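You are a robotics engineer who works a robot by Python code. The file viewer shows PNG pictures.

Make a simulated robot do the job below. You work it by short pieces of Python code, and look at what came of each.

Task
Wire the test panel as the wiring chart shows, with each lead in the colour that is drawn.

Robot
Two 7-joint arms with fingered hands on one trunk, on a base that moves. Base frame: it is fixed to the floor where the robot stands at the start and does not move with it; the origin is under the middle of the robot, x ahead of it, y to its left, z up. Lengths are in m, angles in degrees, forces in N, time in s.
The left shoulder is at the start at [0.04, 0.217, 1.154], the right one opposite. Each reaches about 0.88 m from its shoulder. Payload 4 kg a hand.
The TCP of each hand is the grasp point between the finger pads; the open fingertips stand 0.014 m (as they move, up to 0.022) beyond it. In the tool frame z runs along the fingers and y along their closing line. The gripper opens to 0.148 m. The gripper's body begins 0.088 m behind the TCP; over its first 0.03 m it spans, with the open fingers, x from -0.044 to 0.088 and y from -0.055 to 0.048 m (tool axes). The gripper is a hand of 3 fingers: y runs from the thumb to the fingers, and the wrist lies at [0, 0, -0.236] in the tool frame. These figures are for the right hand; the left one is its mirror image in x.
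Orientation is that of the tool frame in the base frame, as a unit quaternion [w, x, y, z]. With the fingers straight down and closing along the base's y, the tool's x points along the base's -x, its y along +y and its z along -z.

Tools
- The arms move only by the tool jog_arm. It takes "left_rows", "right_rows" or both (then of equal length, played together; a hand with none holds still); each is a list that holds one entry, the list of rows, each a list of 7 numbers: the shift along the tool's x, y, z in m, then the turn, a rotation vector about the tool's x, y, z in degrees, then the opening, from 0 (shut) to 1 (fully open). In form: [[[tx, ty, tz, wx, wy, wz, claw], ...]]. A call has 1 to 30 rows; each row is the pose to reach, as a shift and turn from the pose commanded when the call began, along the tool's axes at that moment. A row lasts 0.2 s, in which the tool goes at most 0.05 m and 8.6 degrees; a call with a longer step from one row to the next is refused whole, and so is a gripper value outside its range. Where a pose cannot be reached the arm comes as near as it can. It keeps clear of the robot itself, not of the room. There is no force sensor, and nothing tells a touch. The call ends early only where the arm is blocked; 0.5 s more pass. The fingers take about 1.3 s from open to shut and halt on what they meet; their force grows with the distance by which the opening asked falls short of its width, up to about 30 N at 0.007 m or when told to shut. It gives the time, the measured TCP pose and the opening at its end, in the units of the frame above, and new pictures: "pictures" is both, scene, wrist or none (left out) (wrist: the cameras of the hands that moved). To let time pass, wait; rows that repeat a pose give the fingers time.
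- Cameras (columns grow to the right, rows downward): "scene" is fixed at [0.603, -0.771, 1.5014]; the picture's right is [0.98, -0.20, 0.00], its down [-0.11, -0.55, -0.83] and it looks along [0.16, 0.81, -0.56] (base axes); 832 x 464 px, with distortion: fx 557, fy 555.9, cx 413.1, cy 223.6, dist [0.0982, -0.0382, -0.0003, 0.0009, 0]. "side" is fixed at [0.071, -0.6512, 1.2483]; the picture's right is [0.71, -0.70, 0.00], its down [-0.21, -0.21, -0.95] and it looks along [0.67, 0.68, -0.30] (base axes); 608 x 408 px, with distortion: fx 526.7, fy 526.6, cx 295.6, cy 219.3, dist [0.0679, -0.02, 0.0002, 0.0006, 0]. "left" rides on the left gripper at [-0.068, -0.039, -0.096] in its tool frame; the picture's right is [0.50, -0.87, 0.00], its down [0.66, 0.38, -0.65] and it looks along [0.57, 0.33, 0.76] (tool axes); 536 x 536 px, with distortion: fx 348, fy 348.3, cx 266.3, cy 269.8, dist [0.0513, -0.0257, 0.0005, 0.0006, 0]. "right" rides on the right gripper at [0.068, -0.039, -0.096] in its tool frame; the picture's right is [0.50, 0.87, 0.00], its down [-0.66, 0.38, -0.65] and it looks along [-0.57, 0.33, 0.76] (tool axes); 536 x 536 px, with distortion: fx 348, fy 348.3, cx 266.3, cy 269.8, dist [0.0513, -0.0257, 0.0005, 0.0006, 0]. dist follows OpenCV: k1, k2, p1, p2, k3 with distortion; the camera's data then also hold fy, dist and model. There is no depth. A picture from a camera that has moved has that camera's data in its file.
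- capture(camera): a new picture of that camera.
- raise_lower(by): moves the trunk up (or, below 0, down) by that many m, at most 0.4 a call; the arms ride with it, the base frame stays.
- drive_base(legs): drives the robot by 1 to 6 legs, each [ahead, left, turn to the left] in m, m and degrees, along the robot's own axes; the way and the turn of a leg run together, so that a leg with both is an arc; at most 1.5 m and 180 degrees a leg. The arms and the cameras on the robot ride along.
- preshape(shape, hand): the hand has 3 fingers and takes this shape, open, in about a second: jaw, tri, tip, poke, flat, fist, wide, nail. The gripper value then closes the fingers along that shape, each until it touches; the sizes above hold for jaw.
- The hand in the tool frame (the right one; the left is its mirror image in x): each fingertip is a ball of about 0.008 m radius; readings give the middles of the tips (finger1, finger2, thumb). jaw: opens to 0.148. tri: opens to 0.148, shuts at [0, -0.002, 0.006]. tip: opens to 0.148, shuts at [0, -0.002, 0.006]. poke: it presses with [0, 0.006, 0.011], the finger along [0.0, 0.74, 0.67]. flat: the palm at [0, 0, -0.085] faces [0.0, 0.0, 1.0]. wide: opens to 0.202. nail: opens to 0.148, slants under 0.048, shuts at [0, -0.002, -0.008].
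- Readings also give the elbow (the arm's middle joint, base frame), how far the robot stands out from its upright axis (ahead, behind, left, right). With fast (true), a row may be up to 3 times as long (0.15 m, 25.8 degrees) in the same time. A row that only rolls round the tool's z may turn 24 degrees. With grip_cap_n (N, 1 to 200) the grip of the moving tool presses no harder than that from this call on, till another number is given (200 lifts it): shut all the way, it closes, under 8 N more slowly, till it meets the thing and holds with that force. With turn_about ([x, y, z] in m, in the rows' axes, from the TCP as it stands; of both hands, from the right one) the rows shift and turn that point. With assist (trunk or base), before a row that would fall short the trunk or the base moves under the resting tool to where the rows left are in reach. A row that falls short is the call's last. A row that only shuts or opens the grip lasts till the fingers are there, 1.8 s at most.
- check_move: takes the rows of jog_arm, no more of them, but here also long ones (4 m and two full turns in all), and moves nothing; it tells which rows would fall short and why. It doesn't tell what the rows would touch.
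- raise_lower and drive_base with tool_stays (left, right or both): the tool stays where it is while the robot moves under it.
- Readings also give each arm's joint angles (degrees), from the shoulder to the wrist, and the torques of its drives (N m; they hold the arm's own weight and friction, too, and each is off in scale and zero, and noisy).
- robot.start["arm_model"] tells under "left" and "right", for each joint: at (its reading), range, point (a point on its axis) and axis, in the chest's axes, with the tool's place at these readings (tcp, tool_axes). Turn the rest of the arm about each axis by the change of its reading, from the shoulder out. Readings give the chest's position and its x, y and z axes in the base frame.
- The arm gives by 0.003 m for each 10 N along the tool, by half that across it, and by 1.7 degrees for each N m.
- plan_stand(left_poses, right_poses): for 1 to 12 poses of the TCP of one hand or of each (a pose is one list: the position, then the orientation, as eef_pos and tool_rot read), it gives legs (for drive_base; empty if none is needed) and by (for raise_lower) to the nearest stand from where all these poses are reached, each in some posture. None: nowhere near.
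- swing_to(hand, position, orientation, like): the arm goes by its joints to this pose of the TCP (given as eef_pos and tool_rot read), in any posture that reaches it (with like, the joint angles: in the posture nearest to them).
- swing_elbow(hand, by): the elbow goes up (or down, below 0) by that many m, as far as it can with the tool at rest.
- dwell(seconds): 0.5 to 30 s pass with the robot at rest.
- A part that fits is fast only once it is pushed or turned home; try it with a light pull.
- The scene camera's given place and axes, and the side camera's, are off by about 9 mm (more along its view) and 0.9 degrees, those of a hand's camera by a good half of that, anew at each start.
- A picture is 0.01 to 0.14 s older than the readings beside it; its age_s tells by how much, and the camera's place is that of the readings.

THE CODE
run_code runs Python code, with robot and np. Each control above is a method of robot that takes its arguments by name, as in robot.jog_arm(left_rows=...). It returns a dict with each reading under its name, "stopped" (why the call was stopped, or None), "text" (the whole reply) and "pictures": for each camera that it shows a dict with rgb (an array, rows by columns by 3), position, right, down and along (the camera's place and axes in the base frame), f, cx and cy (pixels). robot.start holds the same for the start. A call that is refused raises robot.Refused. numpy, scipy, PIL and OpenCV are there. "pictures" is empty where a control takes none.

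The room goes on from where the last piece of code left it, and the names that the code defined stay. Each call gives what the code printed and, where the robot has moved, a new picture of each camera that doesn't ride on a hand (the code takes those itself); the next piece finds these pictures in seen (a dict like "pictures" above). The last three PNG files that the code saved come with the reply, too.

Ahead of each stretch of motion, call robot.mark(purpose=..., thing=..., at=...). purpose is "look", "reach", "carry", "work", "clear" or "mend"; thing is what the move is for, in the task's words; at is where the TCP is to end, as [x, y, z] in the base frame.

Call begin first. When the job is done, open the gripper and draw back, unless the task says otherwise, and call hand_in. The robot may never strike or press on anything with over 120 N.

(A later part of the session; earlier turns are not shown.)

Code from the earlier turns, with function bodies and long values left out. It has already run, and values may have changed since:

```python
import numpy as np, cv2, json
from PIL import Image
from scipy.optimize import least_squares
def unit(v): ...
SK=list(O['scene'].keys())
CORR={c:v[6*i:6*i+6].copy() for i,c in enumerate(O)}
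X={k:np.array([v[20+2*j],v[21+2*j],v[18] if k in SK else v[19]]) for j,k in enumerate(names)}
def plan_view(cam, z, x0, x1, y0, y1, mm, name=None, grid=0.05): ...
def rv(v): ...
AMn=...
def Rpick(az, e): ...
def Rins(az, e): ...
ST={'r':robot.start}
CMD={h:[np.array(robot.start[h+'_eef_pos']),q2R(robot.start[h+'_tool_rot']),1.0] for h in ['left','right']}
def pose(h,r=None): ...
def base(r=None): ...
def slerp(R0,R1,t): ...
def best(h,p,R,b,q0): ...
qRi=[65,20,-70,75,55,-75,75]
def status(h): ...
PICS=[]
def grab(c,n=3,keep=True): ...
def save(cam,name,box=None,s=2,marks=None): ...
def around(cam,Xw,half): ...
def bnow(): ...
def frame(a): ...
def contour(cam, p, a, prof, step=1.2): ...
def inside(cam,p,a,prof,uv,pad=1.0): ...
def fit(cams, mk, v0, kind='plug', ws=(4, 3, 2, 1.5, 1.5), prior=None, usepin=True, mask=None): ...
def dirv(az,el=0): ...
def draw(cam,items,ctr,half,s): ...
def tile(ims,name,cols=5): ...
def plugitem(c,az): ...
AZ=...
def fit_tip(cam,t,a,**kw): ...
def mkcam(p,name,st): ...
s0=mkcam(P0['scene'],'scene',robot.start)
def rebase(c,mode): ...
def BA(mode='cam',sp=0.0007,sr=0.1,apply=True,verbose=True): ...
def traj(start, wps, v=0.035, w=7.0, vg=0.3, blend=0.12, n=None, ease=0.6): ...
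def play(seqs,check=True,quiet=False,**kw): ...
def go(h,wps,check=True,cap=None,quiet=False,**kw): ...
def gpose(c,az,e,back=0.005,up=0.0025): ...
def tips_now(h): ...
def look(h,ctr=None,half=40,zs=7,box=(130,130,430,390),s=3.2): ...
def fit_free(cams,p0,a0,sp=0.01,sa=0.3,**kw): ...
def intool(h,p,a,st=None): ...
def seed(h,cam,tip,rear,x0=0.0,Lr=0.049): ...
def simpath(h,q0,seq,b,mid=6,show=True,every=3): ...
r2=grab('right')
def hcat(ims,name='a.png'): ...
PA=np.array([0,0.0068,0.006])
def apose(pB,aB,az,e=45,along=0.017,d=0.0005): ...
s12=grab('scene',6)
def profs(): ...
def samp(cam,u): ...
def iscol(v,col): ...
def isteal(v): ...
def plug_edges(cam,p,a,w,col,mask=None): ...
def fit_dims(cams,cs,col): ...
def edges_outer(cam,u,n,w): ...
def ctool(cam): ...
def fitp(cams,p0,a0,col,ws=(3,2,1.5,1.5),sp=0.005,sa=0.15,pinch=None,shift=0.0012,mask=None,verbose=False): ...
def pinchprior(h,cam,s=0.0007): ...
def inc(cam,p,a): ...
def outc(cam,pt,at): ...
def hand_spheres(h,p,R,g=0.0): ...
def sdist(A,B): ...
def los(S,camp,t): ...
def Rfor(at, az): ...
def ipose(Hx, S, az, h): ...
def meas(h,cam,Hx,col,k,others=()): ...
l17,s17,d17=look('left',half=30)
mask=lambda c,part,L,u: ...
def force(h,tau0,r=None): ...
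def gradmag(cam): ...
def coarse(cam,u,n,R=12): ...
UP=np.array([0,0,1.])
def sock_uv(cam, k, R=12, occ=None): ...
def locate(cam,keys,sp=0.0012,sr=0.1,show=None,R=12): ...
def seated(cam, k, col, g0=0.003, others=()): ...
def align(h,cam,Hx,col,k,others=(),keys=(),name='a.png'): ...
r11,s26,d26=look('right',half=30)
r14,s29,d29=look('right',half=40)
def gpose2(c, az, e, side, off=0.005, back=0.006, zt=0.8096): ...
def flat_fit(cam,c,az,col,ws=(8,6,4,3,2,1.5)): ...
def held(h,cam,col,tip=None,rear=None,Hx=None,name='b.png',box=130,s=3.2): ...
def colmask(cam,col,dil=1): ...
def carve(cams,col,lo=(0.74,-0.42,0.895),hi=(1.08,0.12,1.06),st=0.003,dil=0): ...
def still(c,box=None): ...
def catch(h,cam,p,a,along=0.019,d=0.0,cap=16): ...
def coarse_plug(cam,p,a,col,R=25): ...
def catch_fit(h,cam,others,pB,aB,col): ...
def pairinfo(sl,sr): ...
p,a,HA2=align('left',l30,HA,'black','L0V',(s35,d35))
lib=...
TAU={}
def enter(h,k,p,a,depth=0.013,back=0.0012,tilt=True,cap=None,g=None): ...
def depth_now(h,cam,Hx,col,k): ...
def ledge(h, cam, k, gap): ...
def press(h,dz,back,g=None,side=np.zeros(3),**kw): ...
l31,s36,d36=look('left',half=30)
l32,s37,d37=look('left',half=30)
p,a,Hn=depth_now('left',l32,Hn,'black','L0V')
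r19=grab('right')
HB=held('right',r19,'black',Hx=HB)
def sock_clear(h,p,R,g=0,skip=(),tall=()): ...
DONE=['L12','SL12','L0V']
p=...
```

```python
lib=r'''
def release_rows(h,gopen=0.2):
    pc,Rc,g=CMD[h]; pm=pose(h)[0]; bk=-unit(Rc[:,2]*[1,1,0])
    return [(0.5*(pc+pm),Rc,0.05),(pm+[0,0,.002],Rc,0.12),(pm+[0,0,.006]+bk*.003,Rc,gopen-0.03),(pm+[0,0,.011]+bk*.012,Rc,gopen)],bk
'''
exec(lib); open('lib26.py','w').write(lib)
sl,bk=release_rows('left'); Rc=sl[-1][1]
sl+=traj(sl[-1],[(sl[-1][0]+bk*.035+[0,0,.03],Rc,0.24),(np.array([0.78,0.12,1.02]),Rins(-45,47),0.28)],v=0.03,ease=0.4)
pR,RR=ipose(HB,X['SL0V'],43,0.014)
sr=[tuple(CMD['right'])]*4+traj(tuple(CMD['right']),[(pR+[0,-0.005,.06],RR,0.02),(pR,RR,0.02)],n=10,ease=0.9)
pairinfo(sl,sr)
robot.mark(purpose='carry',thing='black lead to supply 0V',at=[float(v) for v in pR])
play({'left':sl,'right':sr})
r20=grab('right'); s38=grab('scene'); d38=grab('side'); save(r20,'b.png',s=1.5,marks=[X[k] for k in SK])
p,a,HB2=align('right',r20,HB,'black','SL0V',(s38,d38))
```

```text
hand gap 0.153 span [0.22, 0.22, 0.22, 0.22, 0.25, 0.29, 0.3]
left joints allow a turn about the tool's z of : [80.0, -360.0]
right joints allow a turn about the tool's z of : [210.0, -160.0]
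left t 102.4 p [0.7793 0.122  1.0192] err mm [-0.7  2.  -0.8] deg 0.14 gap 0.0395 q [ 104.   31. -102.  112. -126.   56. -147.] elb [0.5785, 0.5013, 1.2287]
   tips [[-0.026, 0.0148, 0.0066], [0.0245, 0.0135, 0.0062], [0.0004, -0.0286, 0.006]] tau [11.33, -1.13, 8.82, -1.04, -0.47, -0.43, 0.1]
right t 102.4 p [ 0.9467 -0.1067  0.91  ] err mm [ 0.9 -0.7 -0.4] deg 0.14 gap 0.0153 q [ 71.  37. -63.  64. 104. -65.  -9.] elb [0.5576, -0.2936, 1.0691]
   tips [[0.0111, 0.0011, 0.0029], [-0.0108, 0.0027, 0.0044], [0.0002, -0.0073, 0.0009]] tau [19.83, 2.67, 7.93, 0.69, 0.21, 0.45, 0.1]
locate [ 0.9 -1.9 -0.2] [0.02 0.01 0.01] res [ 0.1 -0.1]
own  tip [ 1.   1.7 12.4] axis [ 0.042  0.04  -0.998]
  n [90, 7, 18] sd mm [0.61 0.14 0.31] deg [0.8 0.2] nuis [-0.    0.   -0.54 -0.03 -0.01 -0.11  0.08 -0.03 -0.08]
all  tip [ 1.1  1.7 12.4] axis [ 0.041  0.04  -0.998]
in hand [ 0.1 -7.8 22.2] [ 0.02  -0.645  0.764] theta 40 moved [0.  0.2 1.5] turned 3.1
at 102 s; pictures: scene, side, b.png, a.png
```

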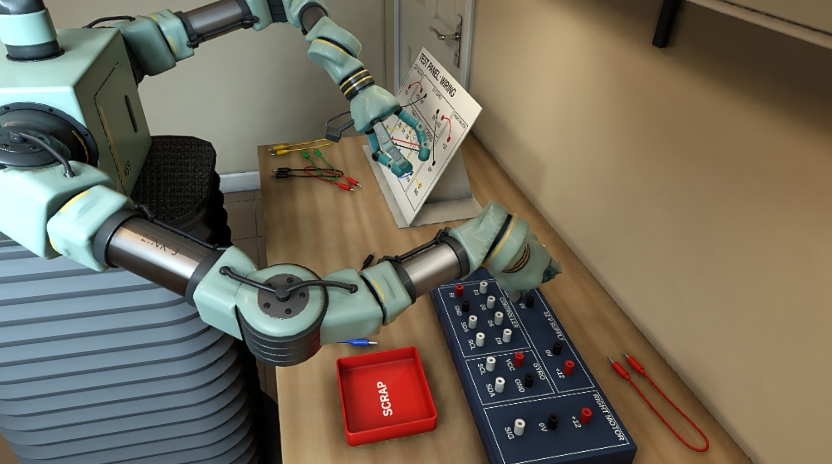

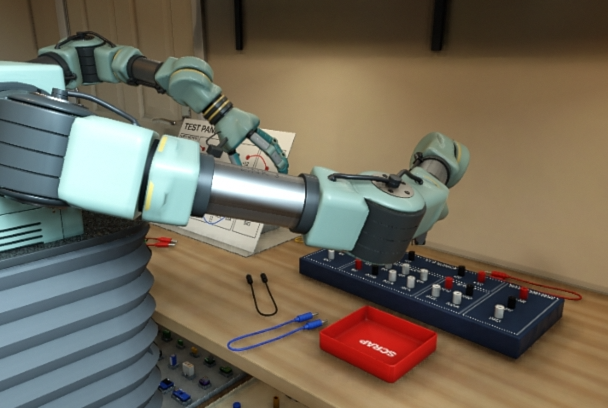

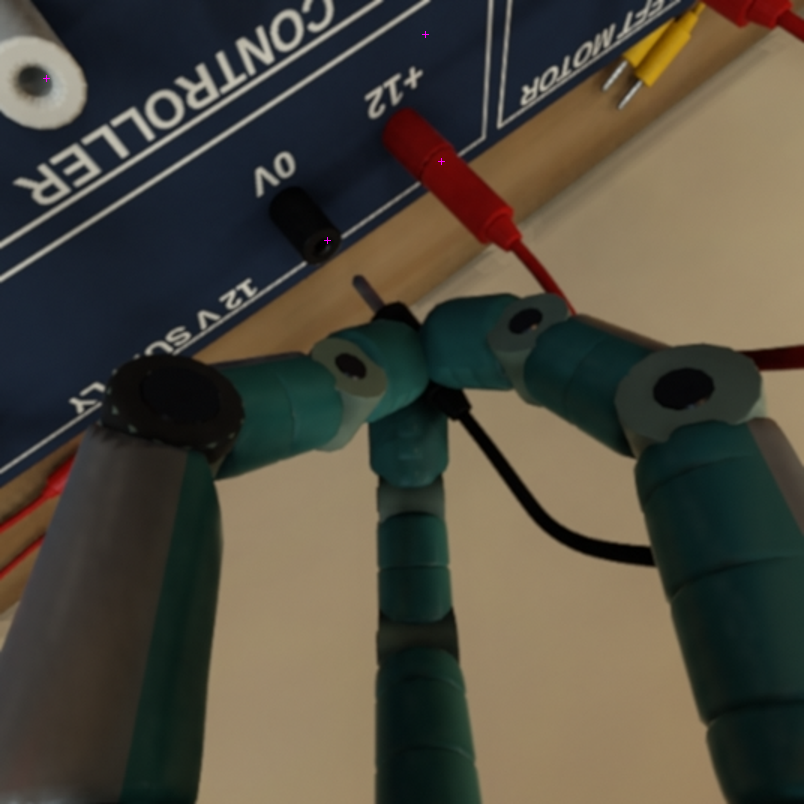

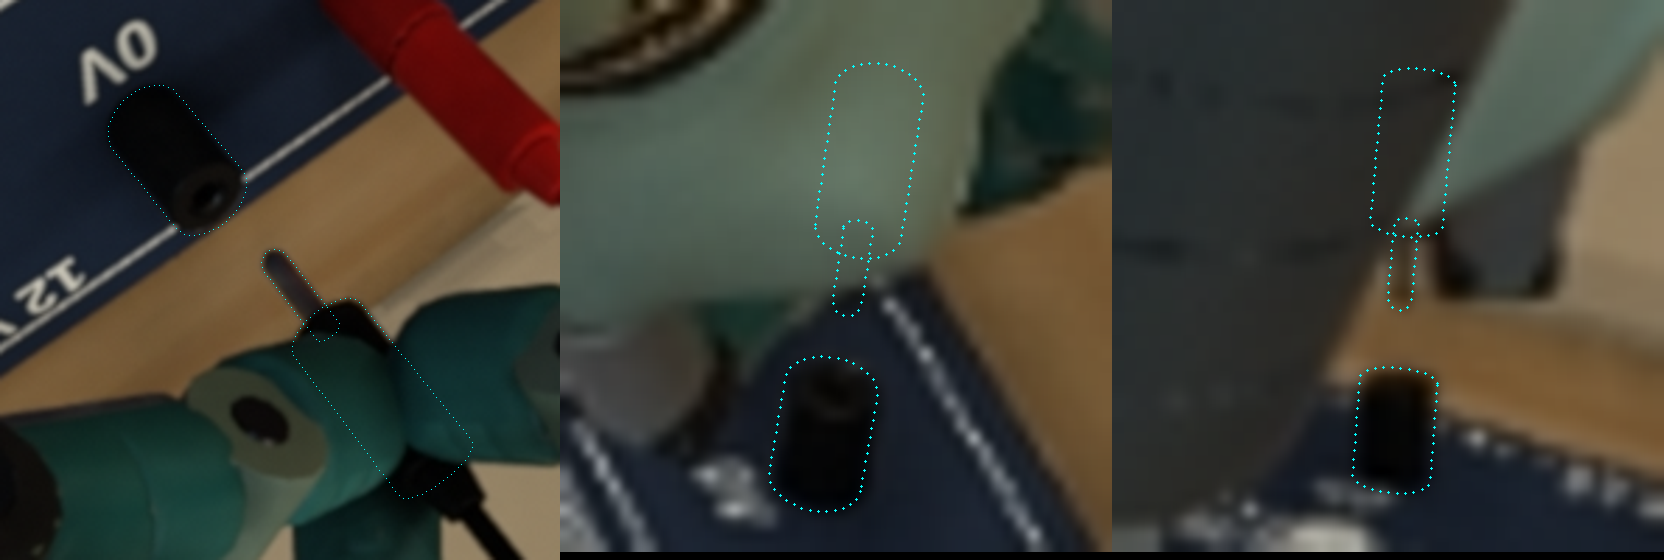

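```python
th=np.arctan2(np.mean([X['R0V'][0]-X['L0V'][0],X['R12'][0]-X['L12'][0],X['RSIG'][0]-X['LSIG'][0]]),0.3555); print(np.degrees(th))
ev=np.array([np.cos(th),np.sin(th)]); eu=np.array([np.sin(th),-np.cos(th)]); c0=(X['L0V']+X['R0V'])[:2]/2
for k in SK: d=X[k][:2]-c0; print(k,round(d@eu*1e3,1),round(d@ev*1e3,1),end=' | ')
```

```text
0.9536214079497063
LSIG -177.5 -47.7 | L0V -178.0 -0.0 | L12 -177.6 47.9 | V5 -104.8 -50.1 | GND -64.8 -49.9 | SDA -24.6 -49.8 | SCL 15.4 -49.8 | D3 -104.6 -4.9 | D5 -64.6 -5.0 | D6 -24.6 -5.0 | D9 15.3 -5.0 | SL12 -94.6 62.7 | SL0V -54.9 62.4 | SR0V 55.4 62.7 | SR12 95.1 62.9 | GSCL 66.5 -49.8 | GSDA 106.5 -49.8 | VCC 66.3 -5.0 | GGND 106.6 -5.1 | RSIG 178.2 -47.8 | R0V 178.0 0.0 | R12 178.1 47.9 |
at 102 s; pictures: none, as the robot has not moved
```

```python
LAY=dict(LSIG=(-178,-47.9),L0V=(-178,0),L12=(-178,47.9),RSIG=(178,-47.9),R0V=(178,0),R12=(178,47.9),V5=(-104.7,-49.9),GND=(-64.7,-49.9),SDA=(-24.7,-49.9),SCL=(15.3,-49.9),D3=(-104.7,-5),D5=(-64.7,-5),D6=(-24.7,-5),D9=(15.3,-5),GSCL=(66.5,-49.9),GSDA=(106.5,-49.9),VCC=(66.5,-5),GGND=(106.5,-5),SL12=(-94.8,62.7),SL0V=(-54.8,62.7),SR0V=(55.2,62.7),SR12=(95.2,62.7))
for k in SK: X[k]=np.r_[c0+eu*LAY[k][0]*1e-3+ev*LAY[k][1]*1e-3,0.86]
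p,a,HB2=align('right',r20,HB2,'black','SL0V',(),name='b.png')
robot.mark(purpose='work',thing='plug the black lead into supply 0V',at=[float(v) for v in CMD['right'][0]-[0,0,.029]])
pTop=enter('right','SL0V',p,a,depth=0.012)
r21,s39,d39=look('right',half=30); p,a,Hn=depth_now('right',r21,HB2,'black','SL0V')
```

```text
locate [ 1.  -1.6 -0.2] [0.02 0.01 0.01] res [ 0.1 -0.1]
own  tip [ 0.9  1.7 12.6] axis [ 0.042  0.04  -0.998]
in hand [ 0.1 -7.8 22.2] [ 0.019 -0.644  0.765] theta 40 moved [ 0. -0. -0.] turned 0.1
right joints allow a turn about the tool's z of : [190.0, -160.0]
right t 104.3 p [ 0.9476 -0.1062  0.8877] err mm [1.7 1.1 1.3] deg 0.14 gap 0.0153 q [ 70.  35. -64.  60. 104. -67. -10.] elb [0.5616, -0.2826, 1.0626]
   tips [[0.0111, 0.0011, 0.0029], [-0.0108, 0.0027, 0.0044], [0.0002, -0.0073, 0.0009]] tau [18.34, 2.03, 6.7, -0.06, 0.07, -0.23, 0.03]
force [1.6 0.4 2.5]
locate [1.  0.2 0.1] [-0.    0.01  0.  ] res [0.1 0. ]
shoulder-sock [1.  0.4 6.4] axis [ 0.021 -0.014 -1.   ] slid [-0.4  0.9  0.1]
at 104 s; pictures: scene, side, b.png, a.png
```

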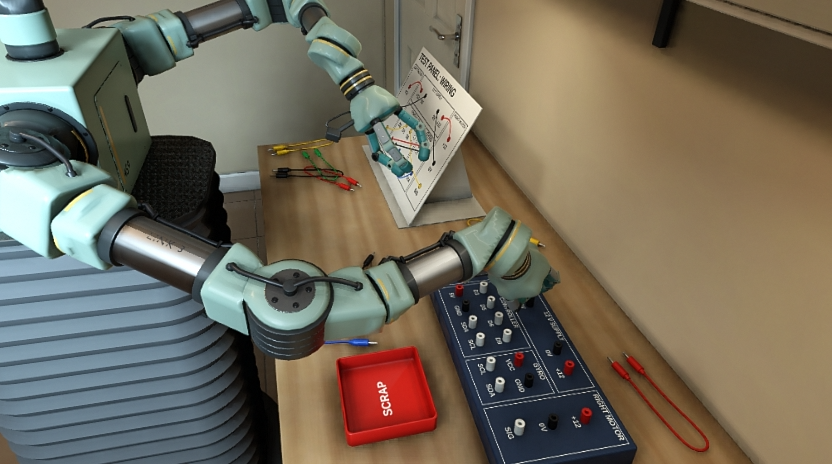

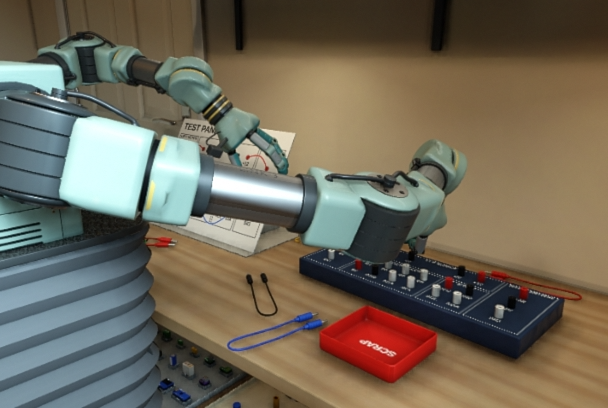

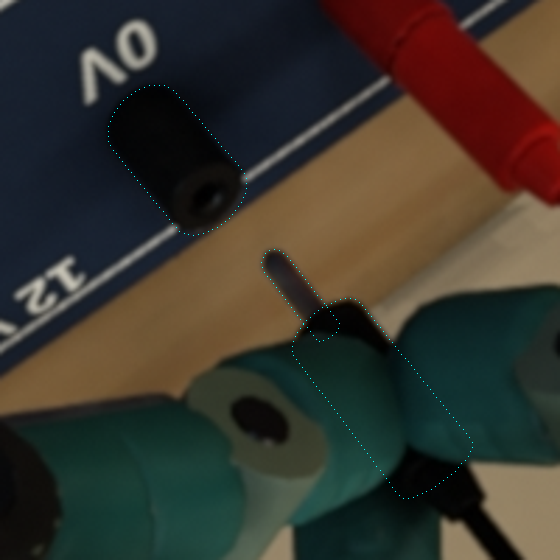

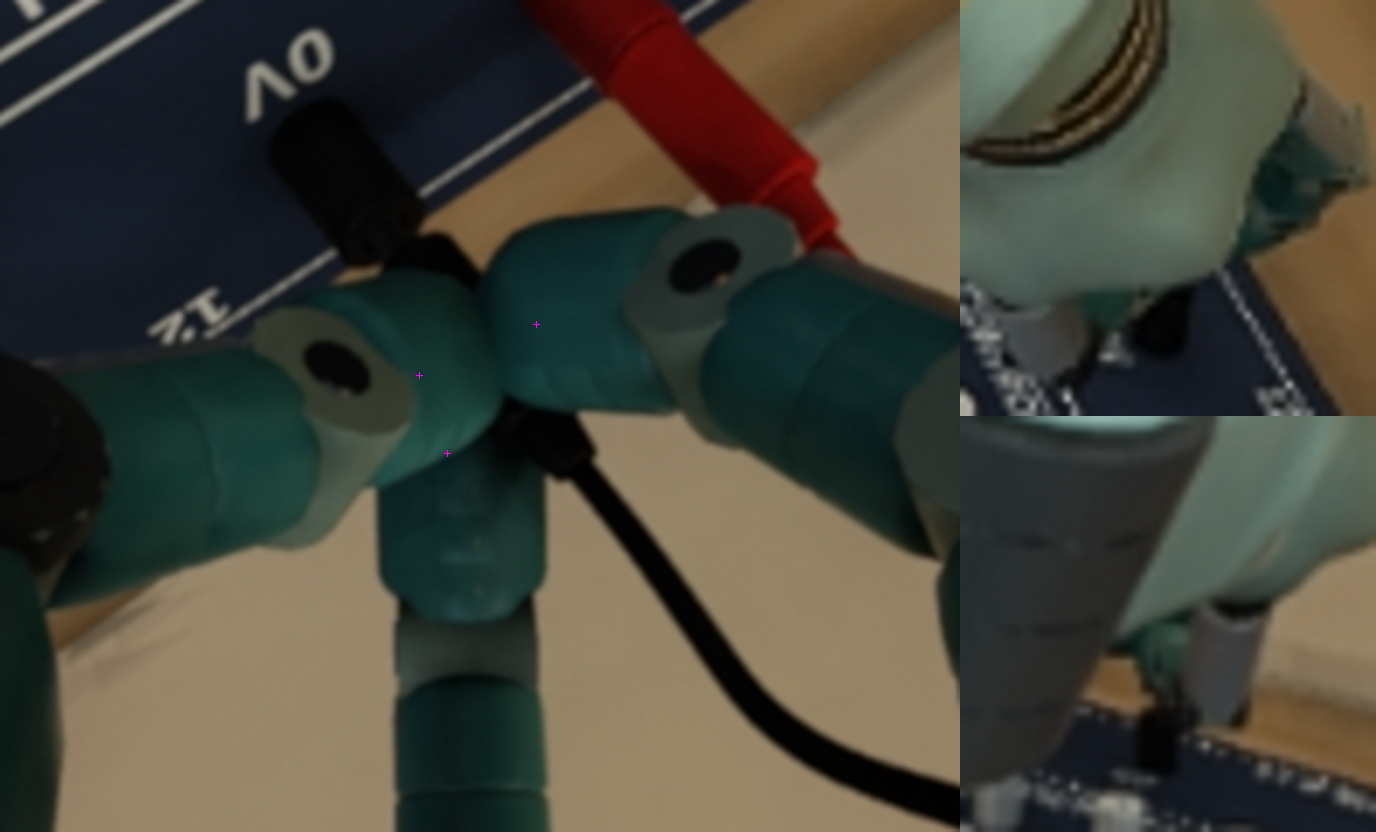

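```python
press('right',0.017,0.0018,g=0.01,grip_cap_n=200)
r22,s40,d40=look('right',half=30)
```

```text
right joints allow a turn about the tool's z of : [190.0, -160.0]
right t 105.6 p [ 0.9464 -0.1069  0.8791] err mm [1.8 1.6 9.7] deg 0.94 gap 0.0131 q [ 69.  35. -63.  60. 103. -65. -11.] elb [0.5585, -0.2831, 1.0553]
   tips [[0.0085, 0.0038, 0.0033], [-0.009, 0.0024, 0.0024], [0.0, -0.0017, -0.0008]] tau [10.84, 1.09, 2.7, -1.79, -0.49, -1.58, 0.04]
force [ 0.8 -0.5 13.7]
at 106 s; pictures: scene, side, a.png
```

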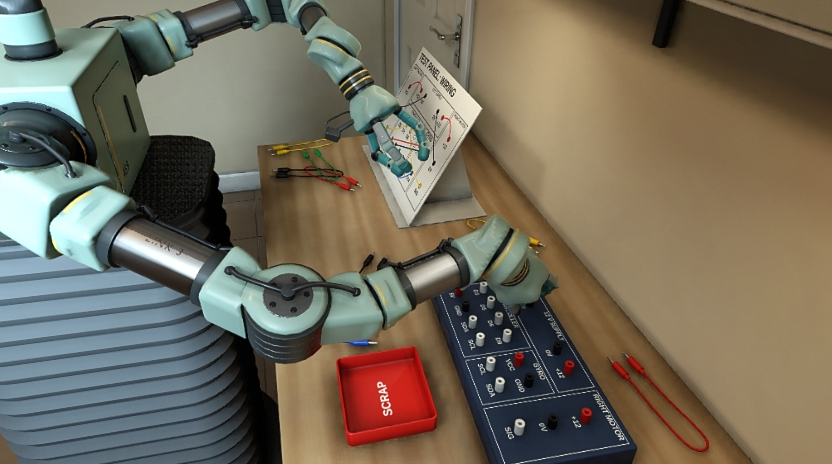

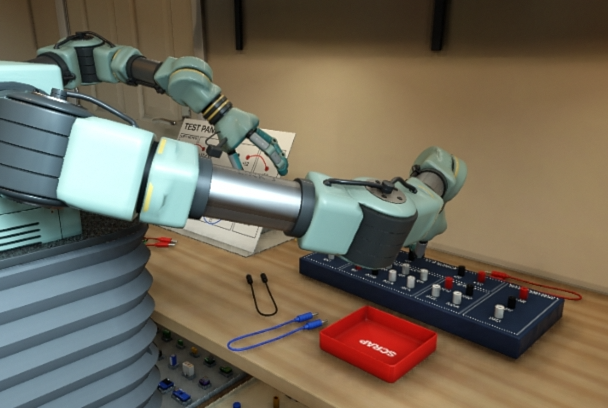

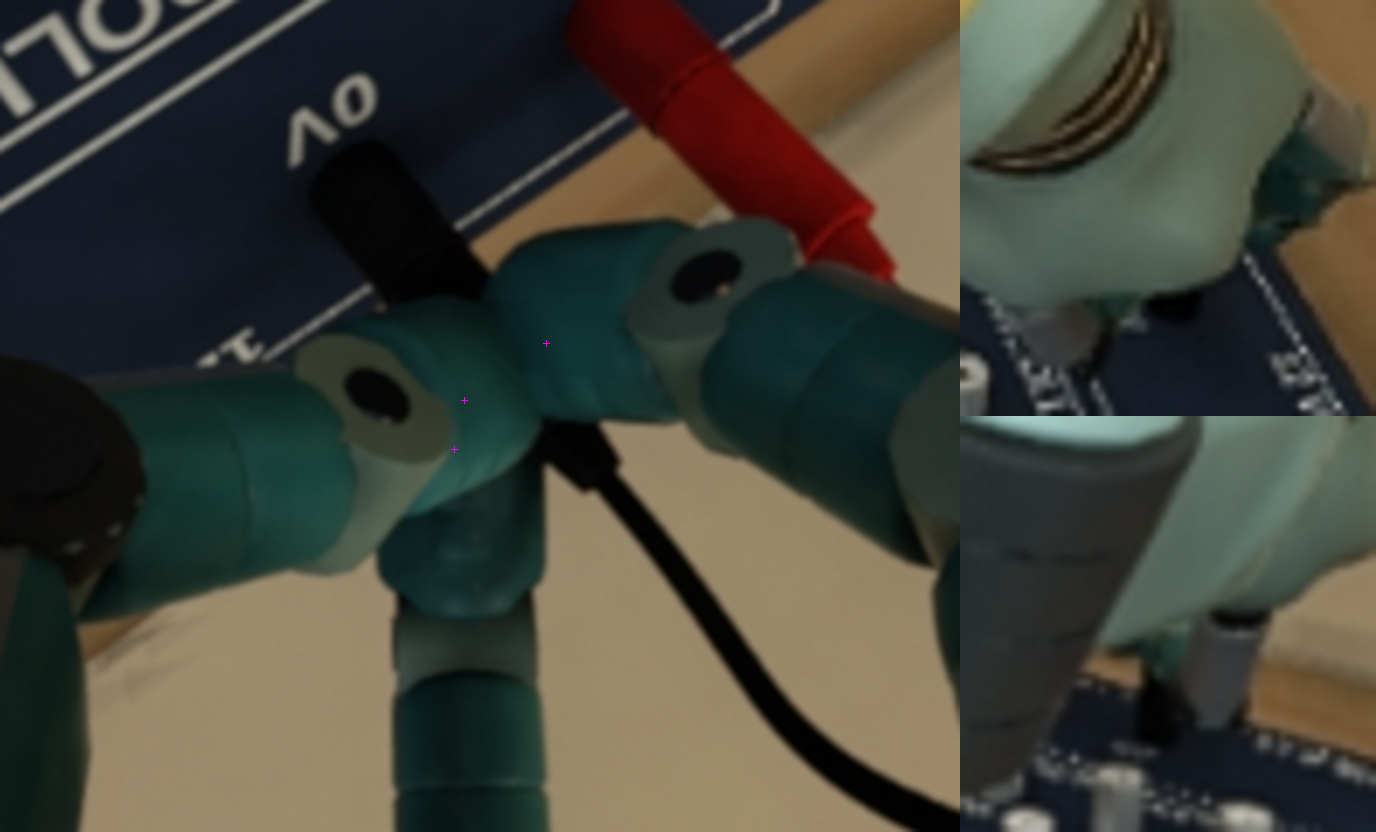

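```python
lib=r'''
def gam(im,g=0.55): return (255*(im/255.)**g).astype(np.uint8)
def gapcheck(cam,k,col,name='b.png',g0=0.001):
    # socket outline (its lower two thirds) and plug outline fitted together; free: picture shift, gap, lean
    S=X[k]; cam.set(CORR[cam.name]); Pf=profs(); out=[]
    L,u,n=contour(cam,S,UP,Pf['sock']); m=L[:,2]<-0.005; d=coarse(cam,u[m],n[m],10); sc=np.linalg.norm(S-cam.p)/cam.fx
    B2=cam.R[:,:2]; v0=np.linalg.solve(np.array([(cam.proj(S+B2[:,i]*1e-3)-cam.proj(S))/1e-3 for i in (0,1)]).T,d)
    v,e=fit([cam],lambda v:(S+B2@v,UP),v0,kind='sock',ws=(2.5,2,1.5),mask=lambda cm,part,L,u:(L[:,2]<-0.005)&~isteal(samp(cm,u)))
    S2=S+B2@v; q=coarse_plug(cam,S2+[0,0,g0],-UP,col,12)
    mk=lambda v:(S2-[0,0,.006]+unit([v[1]*.02,v[2]*.02,1])*(0.006+v[0]*1e-3),-unit([v[1]*.02,v[2]*.02,1]))
    mask=lambda c,part,L,u:(np.zeros(len(u),bool) if part=='pin' else L[:,2]<-0.004)
    best_=None
    for gi in (0,2,4):
        v=np.array([gi,0,0.])
        for w in (4,3,2,1.5):
            p,a1=mk(v); F1=frame(a1); E=plug_edges(cam,p,a1,w,col,mask)
            def rs(v):
                p,a=mk(v); M=rv(np.cross(a1,a))@F1; r=[v[1:]/1.0]
                for part,L,e,n,wt in E:
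                    x=(np.sum((cam.proj(p+L@M.T)-e)*n,1)+(.5 if cam.name=='right' else .25))*wt/(0.5 if w<3 else 1.2); r.append(np.sign(x)*np.sqrt(np.log1p(x*x)))
                return np.concatenate(r)
            s=least_squares(rs,v); v=s.x
        score=np.sum(np.exp(-s.fun[2:]**2))
        if best_ is None or score>best_[0]: best_=(score,v)
    v=best_[1]; print(k,'gap mm',round(v[0],1),'lean',(v[1:]*1.15).round(1)); p,a=mk(v)
    raw=gam(save(cam,None,box=around(cam,S2+[0,0,.008],85),s=3.5)); im=gam(draw(cam,[('plug',p,a),('sock',S2,UP)],S2+[0,0,.008],85,3.5)); hcat([raw,im],name); return v[0]
'''
exec(lib); open('lib27.py','w').write(lib)
gapcheck(r14,'SL12','red'); gapcheck(r11,'SL12','red'); gapcheck(l17,'L12','red'); gapcheck(l32,'L0V','black','a.png'); gapcheck(r22,'SL0V','black')
```

```text
SL12 gap mm -1.6 lean [ 2.8 -0.5]
SL12 gap mm 2.7 lean [2.3 2. ]
L12 gap mm -2.0 lean [ 3.1 -0.9]
L0V gap mm -3.0 lean [0.3 0.8]
SL0V gap mm -0.4 lean [-0.1  1.9]
at 106 s; pictures: a.png, b.png
```

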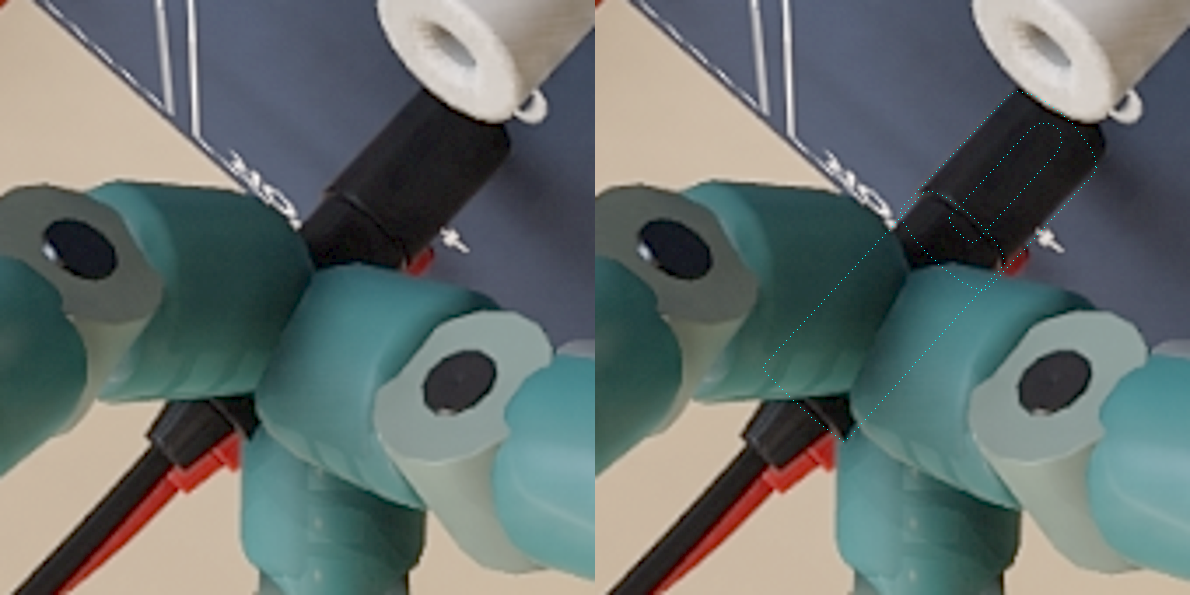

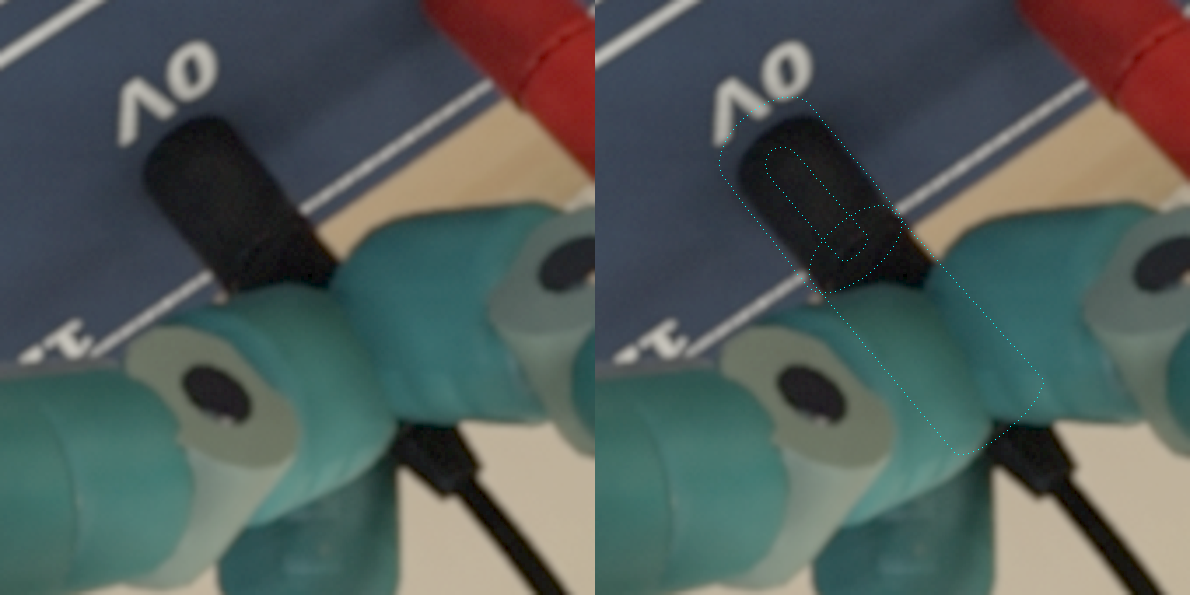

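```python
import inspect
s_=grab('scene'); d_=grab('side'); cr=grab('right'); cl=grab('left')
save(s_,'a.png',s=2); save(d_,'b.png',s=2); hcat([gam(save(cr,None,s=1.6),.7),gam(save(cl,None,s=1.6),.7)],'c.png')
status('right'); status('left'); print(CMD['right'][0],CMD['right'][2], base(), bnow())
print(PA, [k for k in X], DONE)
```

```text
right t 105.6 p [ 0.9464 -0.1069  0.8791] err mm [1.8 1.6 9.7] deg 0.94 gap 0.0131 q [ 69.  35. -63.  60. 103. -65. -11.] elb [0.5585, -0.2831, 1.0553]
   tips [[0.0085, 0.0038, 0.0033], [-0.009, 0.0024, 0.0024], [0.0, -0.0017, -0.0008]] tau [10.84, 1.09, 2.7, -1.79, -0.49, -1.58, 0.04]
left t 105.6 p [0.7788 0.121  1.0206] err mm [-1.2  1.   0.6] deg 0.15 gap 0.0395 q [ 104.   31. -102.  112. -126.   56. -148.] elb [0.5775, 0.5017, 1.2318]
   tips [[-0.026, 0.0148, 0.0066], [0.0245, 0.0135, 0.0062], [0.0004, -0.0286, 0.006]] tau [11.6, -1.3, 8.68, -1.42, -0.39, -0.42, 0.09]
[ 0.9446 -0.1085  0.8694] 0.01 (0.2195, 0.1212, 0.4, 1.1551) (0.2197, 0.1161, np.float64(0.10313229174076934), 1.1551)
[0.     0.0068 0.006 ] ['Ba', 'Bb', 'D3', 'D5', 'D6', 'D9', 'GGND', 'GND', 'GSCL', 'GSDA', 'Ga', 'Gb', 'K1a', 'K1b', 'K2a', 'K2b', 'K3a', 'K3b', 'L0V', 'L12', 'LSIG', 'R0V', 'R12', 'R1a', 'R1b', 'R2a', 'R2b', 'RSIG', 'SCL', 'SDA', 'SL0V', 'SL12', 'SR0V', 'SR12', 'V5', 'VCC', 'Y1a', 'Y1b'] ['L12', 'SL12', 'L0V']
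at 106 s; pictures: a.png, b.png, c.png
```

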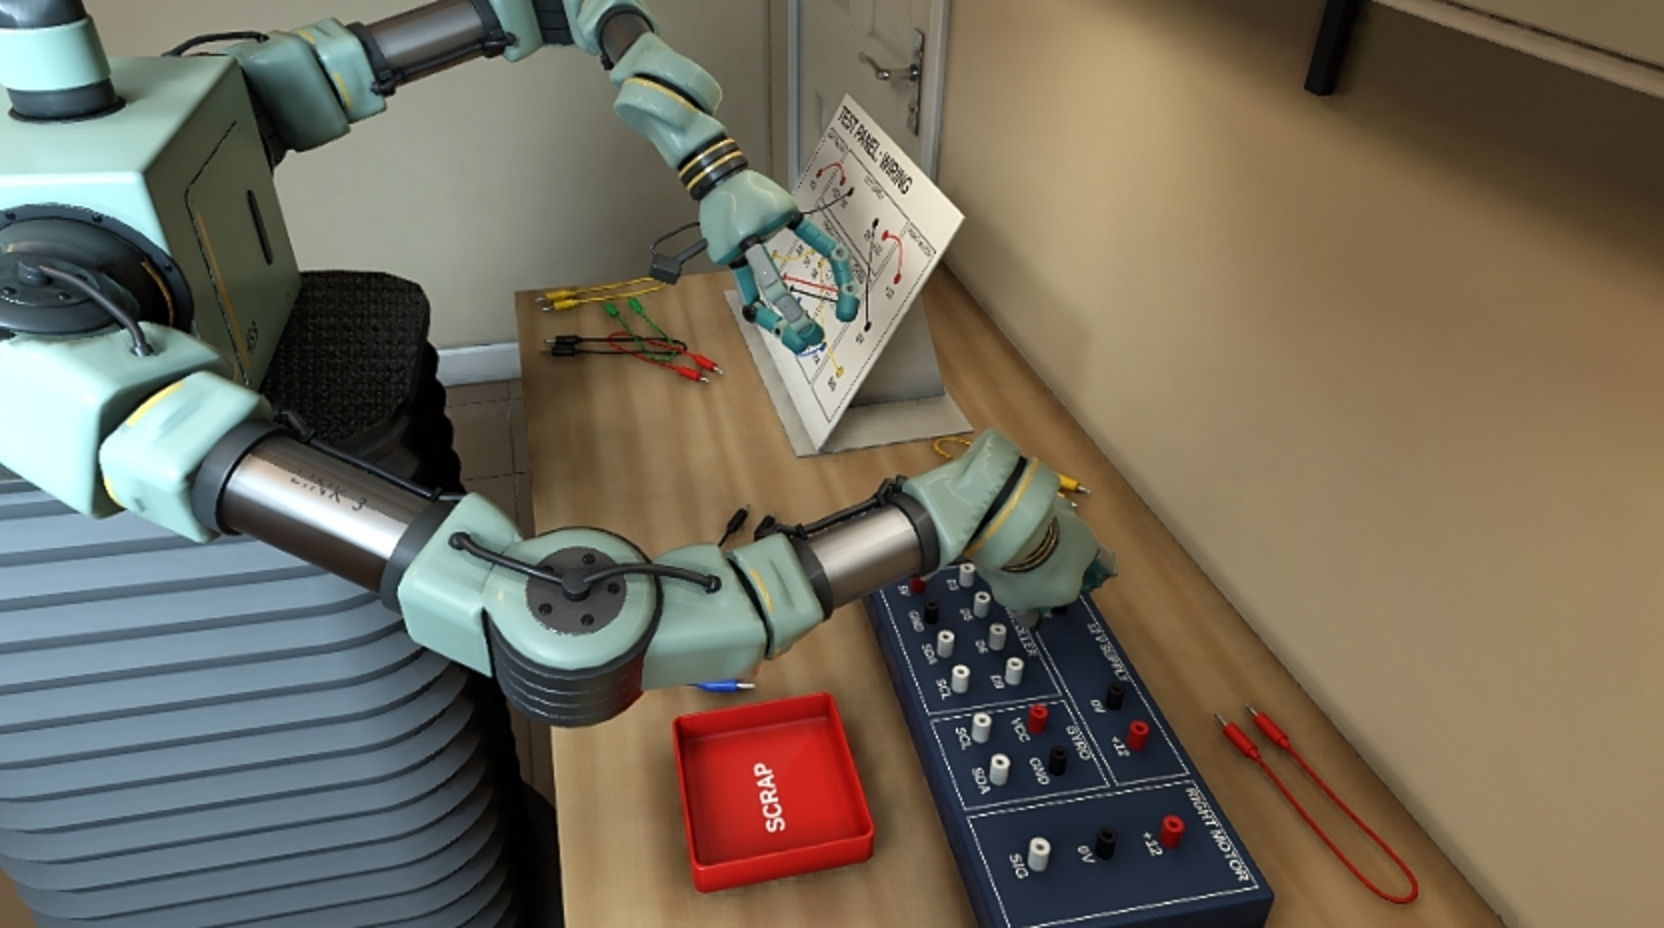

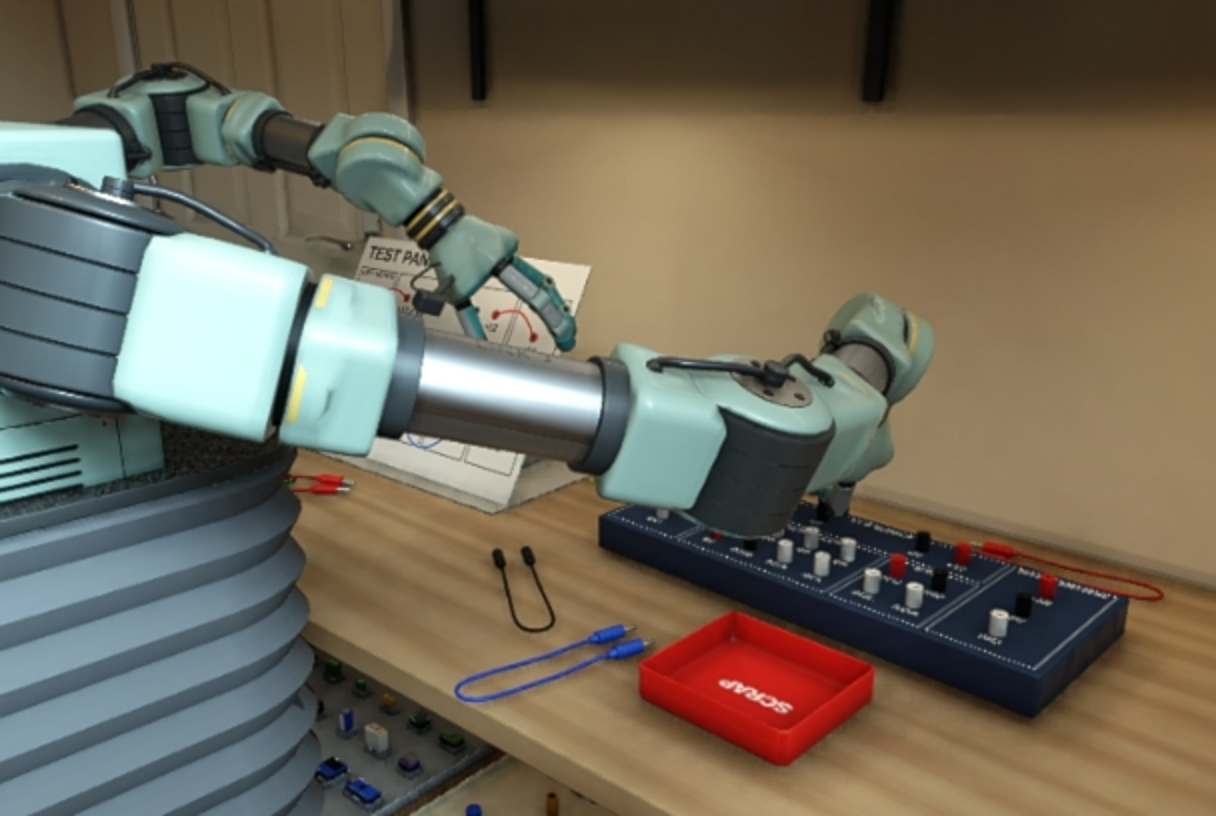

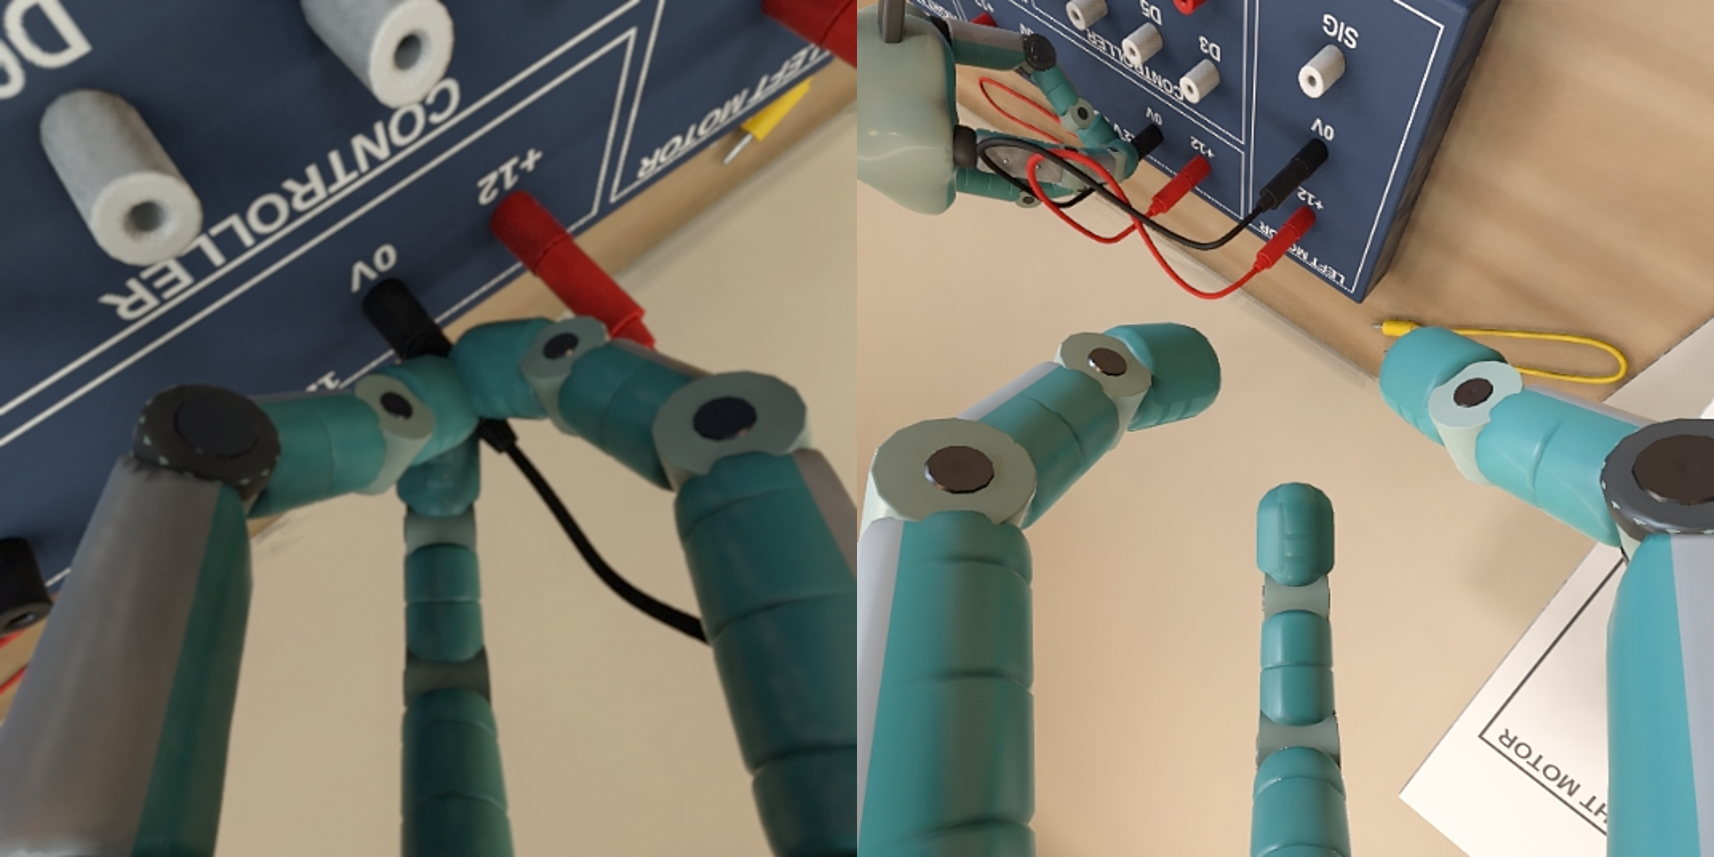

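```python
plan_view(s_,0.80,0.92,1.22,-0.45,-0.12,0.4,'a.png',grid=0.02) 
ims=[]
for k,c0 in [('R3a',(1.057,-0.228)),('R3b',(1.086,-0.222))]:
    c,az=flat_fit(s_,np.r_[c0,0.806],97,'red',ws=(3,2,1.5,1.5)); c2,az2=flat_fit(d_,np.r_[c0,0.806],97,'red',ws=(2,1.5,1.5)); print(k,c,az,c2,az2); X[k]=c; AZ[k]=az
    ims.append(draw(s_,[plugitem(c,az)],c,25,8))
ims.append(save(d_,None,box=(440,230,608,360),s=4))
hcat(ims,'b.png')
print(AMn['right']['rng'].T, AMn['left']['rng'].T)
```

```text
R3a [ 1.0577 -0.2314  0.806 ] 100.49661216108892 [ 1.057 -0.228  0.806] 97.0
R3b [ 1.0871 -0.225   0.806 ] 101.1884725115038 [ 1.0809 -0.2267  0.806 ] 89.08705707132987
[[ -66.  -23. -147.    2. -164. -164. -172.]
 [ 170.  147.  147.  144.  164.  164.  172.]] [[ -66.  -23. -147.    2. -164. -164. -172.]
 [ 170.  147.  147.  144.  164.  164.  172.]]
at 106 s; pictures: a.png, b.png
```

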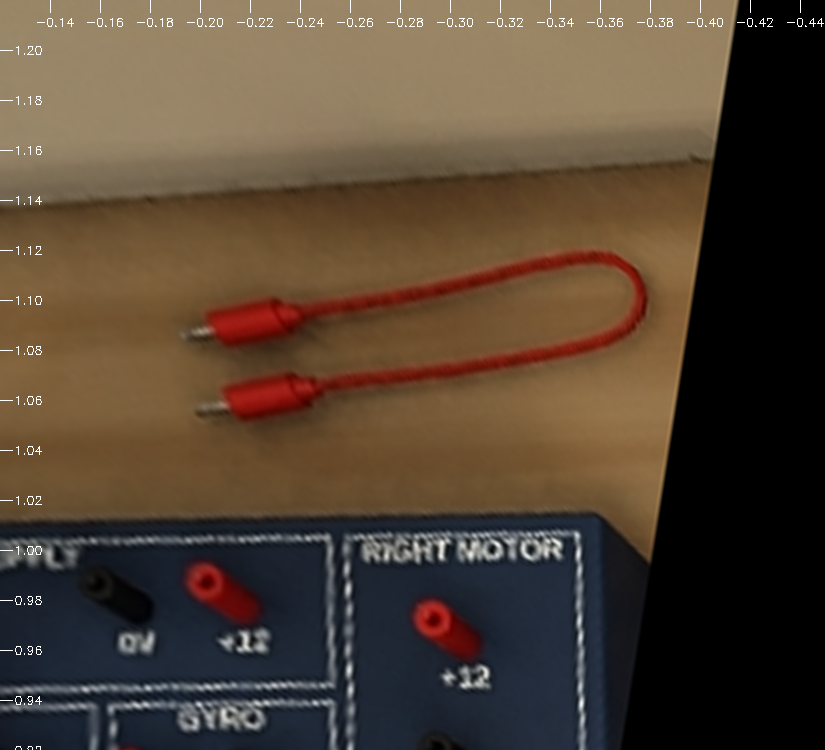

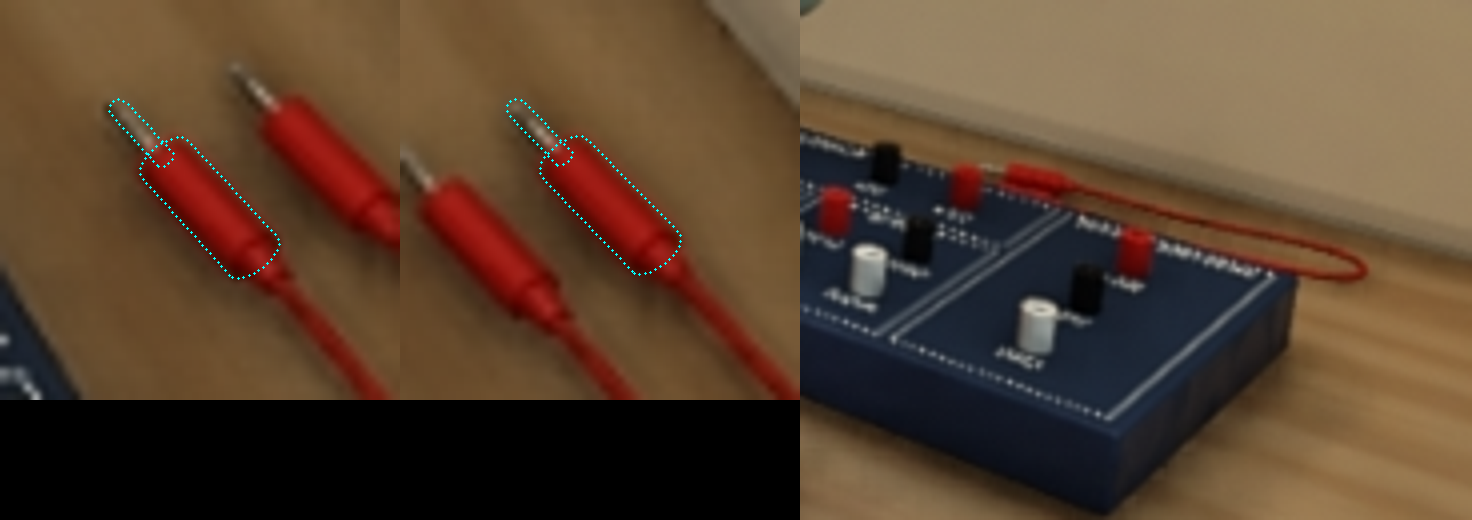

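```python
print({k:v for k,v in robot.start.items() if 'stand' in k or 'out' in k})
def rolled(R,az,deg): return rv(dirv(az)*np.radians(deg))@R
c=X['R3a']; Rg=rolled(Rpick(86,47),86,-3); print(Rg.round(2))
pg=gpose2(c,86,47,+1,back=0.005)[0]; print(pg)
S=hand_spheres('right',pg,Rg,0.16); print('wall',(1.127-0.07*S[:,1]-S[:,0]-S[:,3]).min(),'panel',(np.hypot(np.maximum(S[:,0]-0.9885,0),np.maximum(S[:,2]-0.842,0))-S[:,3]).min())
for hd in (25,35,45,55,65,75):
  for y in (-0.15,-0.25,-0.35):
    b=(0.228-0.067*y,y,hd,1.155); o=[]
    for q0 in ([69,35,-63,60,103,-65,160],[69,35,-63,60,103,-65,-160],[69,35,-63,60,-77,65,-11]):
        m,q=best('right',pg,Rg,b,q0); o.append((round(m),np.round(q).astype(int).tolist()))
    print(hd,y,o)
```

```text
{'stands out': [0.487, 0.276, 0.57, 0.352]}
[[ 1.   -0.02  0.09]
 [-0.07 -0.73  0.68]
 [ 0.05 -0.68 -0.73]]
[ 1.0524 -0.2361  0.8209]
wall 0.006002611700208903 panel 0.007792932564690724
25 -0.15 [(-1, [70, 30, -5, 9, 86, -95, 110]), (-1, [53, 23, 22, 63, 107, -162, -170]), (-1, [74, 33, -84, 9, -67, 85, -124])]
25 -0.25 [(-1, [73, 22, -13, 5, 87, -86, 111]), (-1, [79, 31, -110, 23, -40, 67, -111]), (-1, [75, 23, -85, 4, -67, 82, -119])]
25 -0.35 [(-1, [74, 13, -25, 4, 93, -78, 114]), (-1, [79, 20, -114, 19, -36, 63, -104]), (-1, [74, 23, -84, 23, -69, 65, -98])]
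35 -0.15 [(-1, [57, 39, 17, 24, 81, -106, 118]), (-1, [44, 29, 32, 71, 109, -162, -170]), (-1, [71, 43, -78, 4, -73, 92, -131])]
35 -0.25 [(-1, [65, 33, 0, 15, 85, -93, 117]), (-1, [49, 22, 30, 69, 103, -162, -170]), (-1, [72, 36, -75, 6, -76, 85, -120])]
35 -0.35 [(-1, [72, 24, 1, 4, 74, -81, 113]), (-1, [75, 32, -97, 19, -54, 68, -104]), (-1, [73, 32, -81, 19, -70, 71, -103])]
45 -0.15 [(12, [55, 54, 0, 14, 103, -102, 112]), (-1, [34, 38, 42, 74, 114, -162, -170]), (12, [60, 59, -64, 14, -76, 91, -128])]
45 -0.25 [(36, [46, 52, -15, 38, 113, -91, 128]), (-1, [41, 29, 39, 75, 106, -162, -170]), (36, [58, 60, -63, 38, -76, 73, -103])]
45 -0.35 [(37, [52, 45, -27, 39, 110, -81, 133]), (37, [73, 53, -96, 39, -53, 59, -96]), (37, [63, 52, -66, 39, -79, 66, -91])]
55 -0.15 [(30, [21, 63, 22, 32, 115, -104, 121]), (-1, [21, 45, 57, 75, 118, -162, -170]), (30, [34, 78, -56, 32, -54, 81, -123])]
55 -0.25 [(42, [20, 64, 1, 49, 122, -86, 129]), (-1, [31, 37, 51, 77, 110, -162, -170]), (47, [39, 76, -55, 49, -61, 65, -103])]
55 -0.35 [(37, [35, 62, -24, 52, 121, -73, 135]), (-1, [40, 29, 46, 78, 101, -162, -170]), (50, [49, 69, -59, 52, -72, 59, -87])]
65 -0.15 [(3, [167, 114, -132, 34, 125, -103, 119]), (-1, [168, 129, -102, 76, 138, -162, -170]), (31, [17, 88, -82, 34, -5, 80, -141])]
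65 -0.25 [(-1, [119, 99, -145, 60, 162, -56, 107]), (-1, [168, 128, -128, 92, 105, -117, -170]), (51, [30, 91, -76, 53, -19, 58, -120])]
65 -0.35 [(36, [-1, 71, 4, 59, 128, -67, 132]), (-1, [30, 37, 58, 79, 106, -162, -170]), (57, [32, 85, -61, 59, -43, 49, -95])]
75 -0.15 [(22, [148, 117, -100, 27, 119, -110, 116]), (-1, [168, 132, -86, 76, 125, -162, -170]), (25, [134, 115, -120, 27, -95, 99, -131])]
75 -0.25 [(26, [143, 121, -120, 52, 128, -89, 127]), (-1, [168, 131, -95, 76, 132, -162, -170]), (19, [69, 100, -128, 52, -3, 62, -133])]
75 -0.35 [(10, [143, 115, -137, 61, 129, -70, 131]), (-1, [168, 131, -121, 91, 101, -119, -170]), (51, [41, 96, -94, 61, -4, 47, -120])]
at 106 s; pictures: none, as the robot has not moved
```

```python
rows,bk=release_rows('right'); robot.mark(purpose='clear',thing='black lead in 12 V supply 0V',at=[float(v) for v in rows[-1][0]])
play({'right':rows},check=False)
cr=grab('right'); gapcheck(cr,'SL0V','black'); 
Image.fromarray(gam(save(cr,None,box=(150,130,450,380),s=4),.5)).save('a.png')
```

```text
right joints allow a turn about the tool's z of : [210.0, -160.0]
right t 107.7 p [ 0.9383 -0.1142  0.8893] err mm [ 0.7  0.9 -0.8] deg 0.25 gap 0.0298 q [ 70.  37. -64.  63. 104. -68.  -8.] elb [0.5536, -0.2902, 1.0597]
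   tips [[0.0192, 0.0122, 0.0055], [-0.0192, 0.0105, 0.006], [-0.0004, -0.0225, 0.0063]] tau [20.71, 1.83, 7.8, -0.25, 0.21, 0.26, 0.11]
SL0V gap mm 1.4 lean [2.  0.5]
at 108 s; pictures: scene, side, b.png, a.png
```

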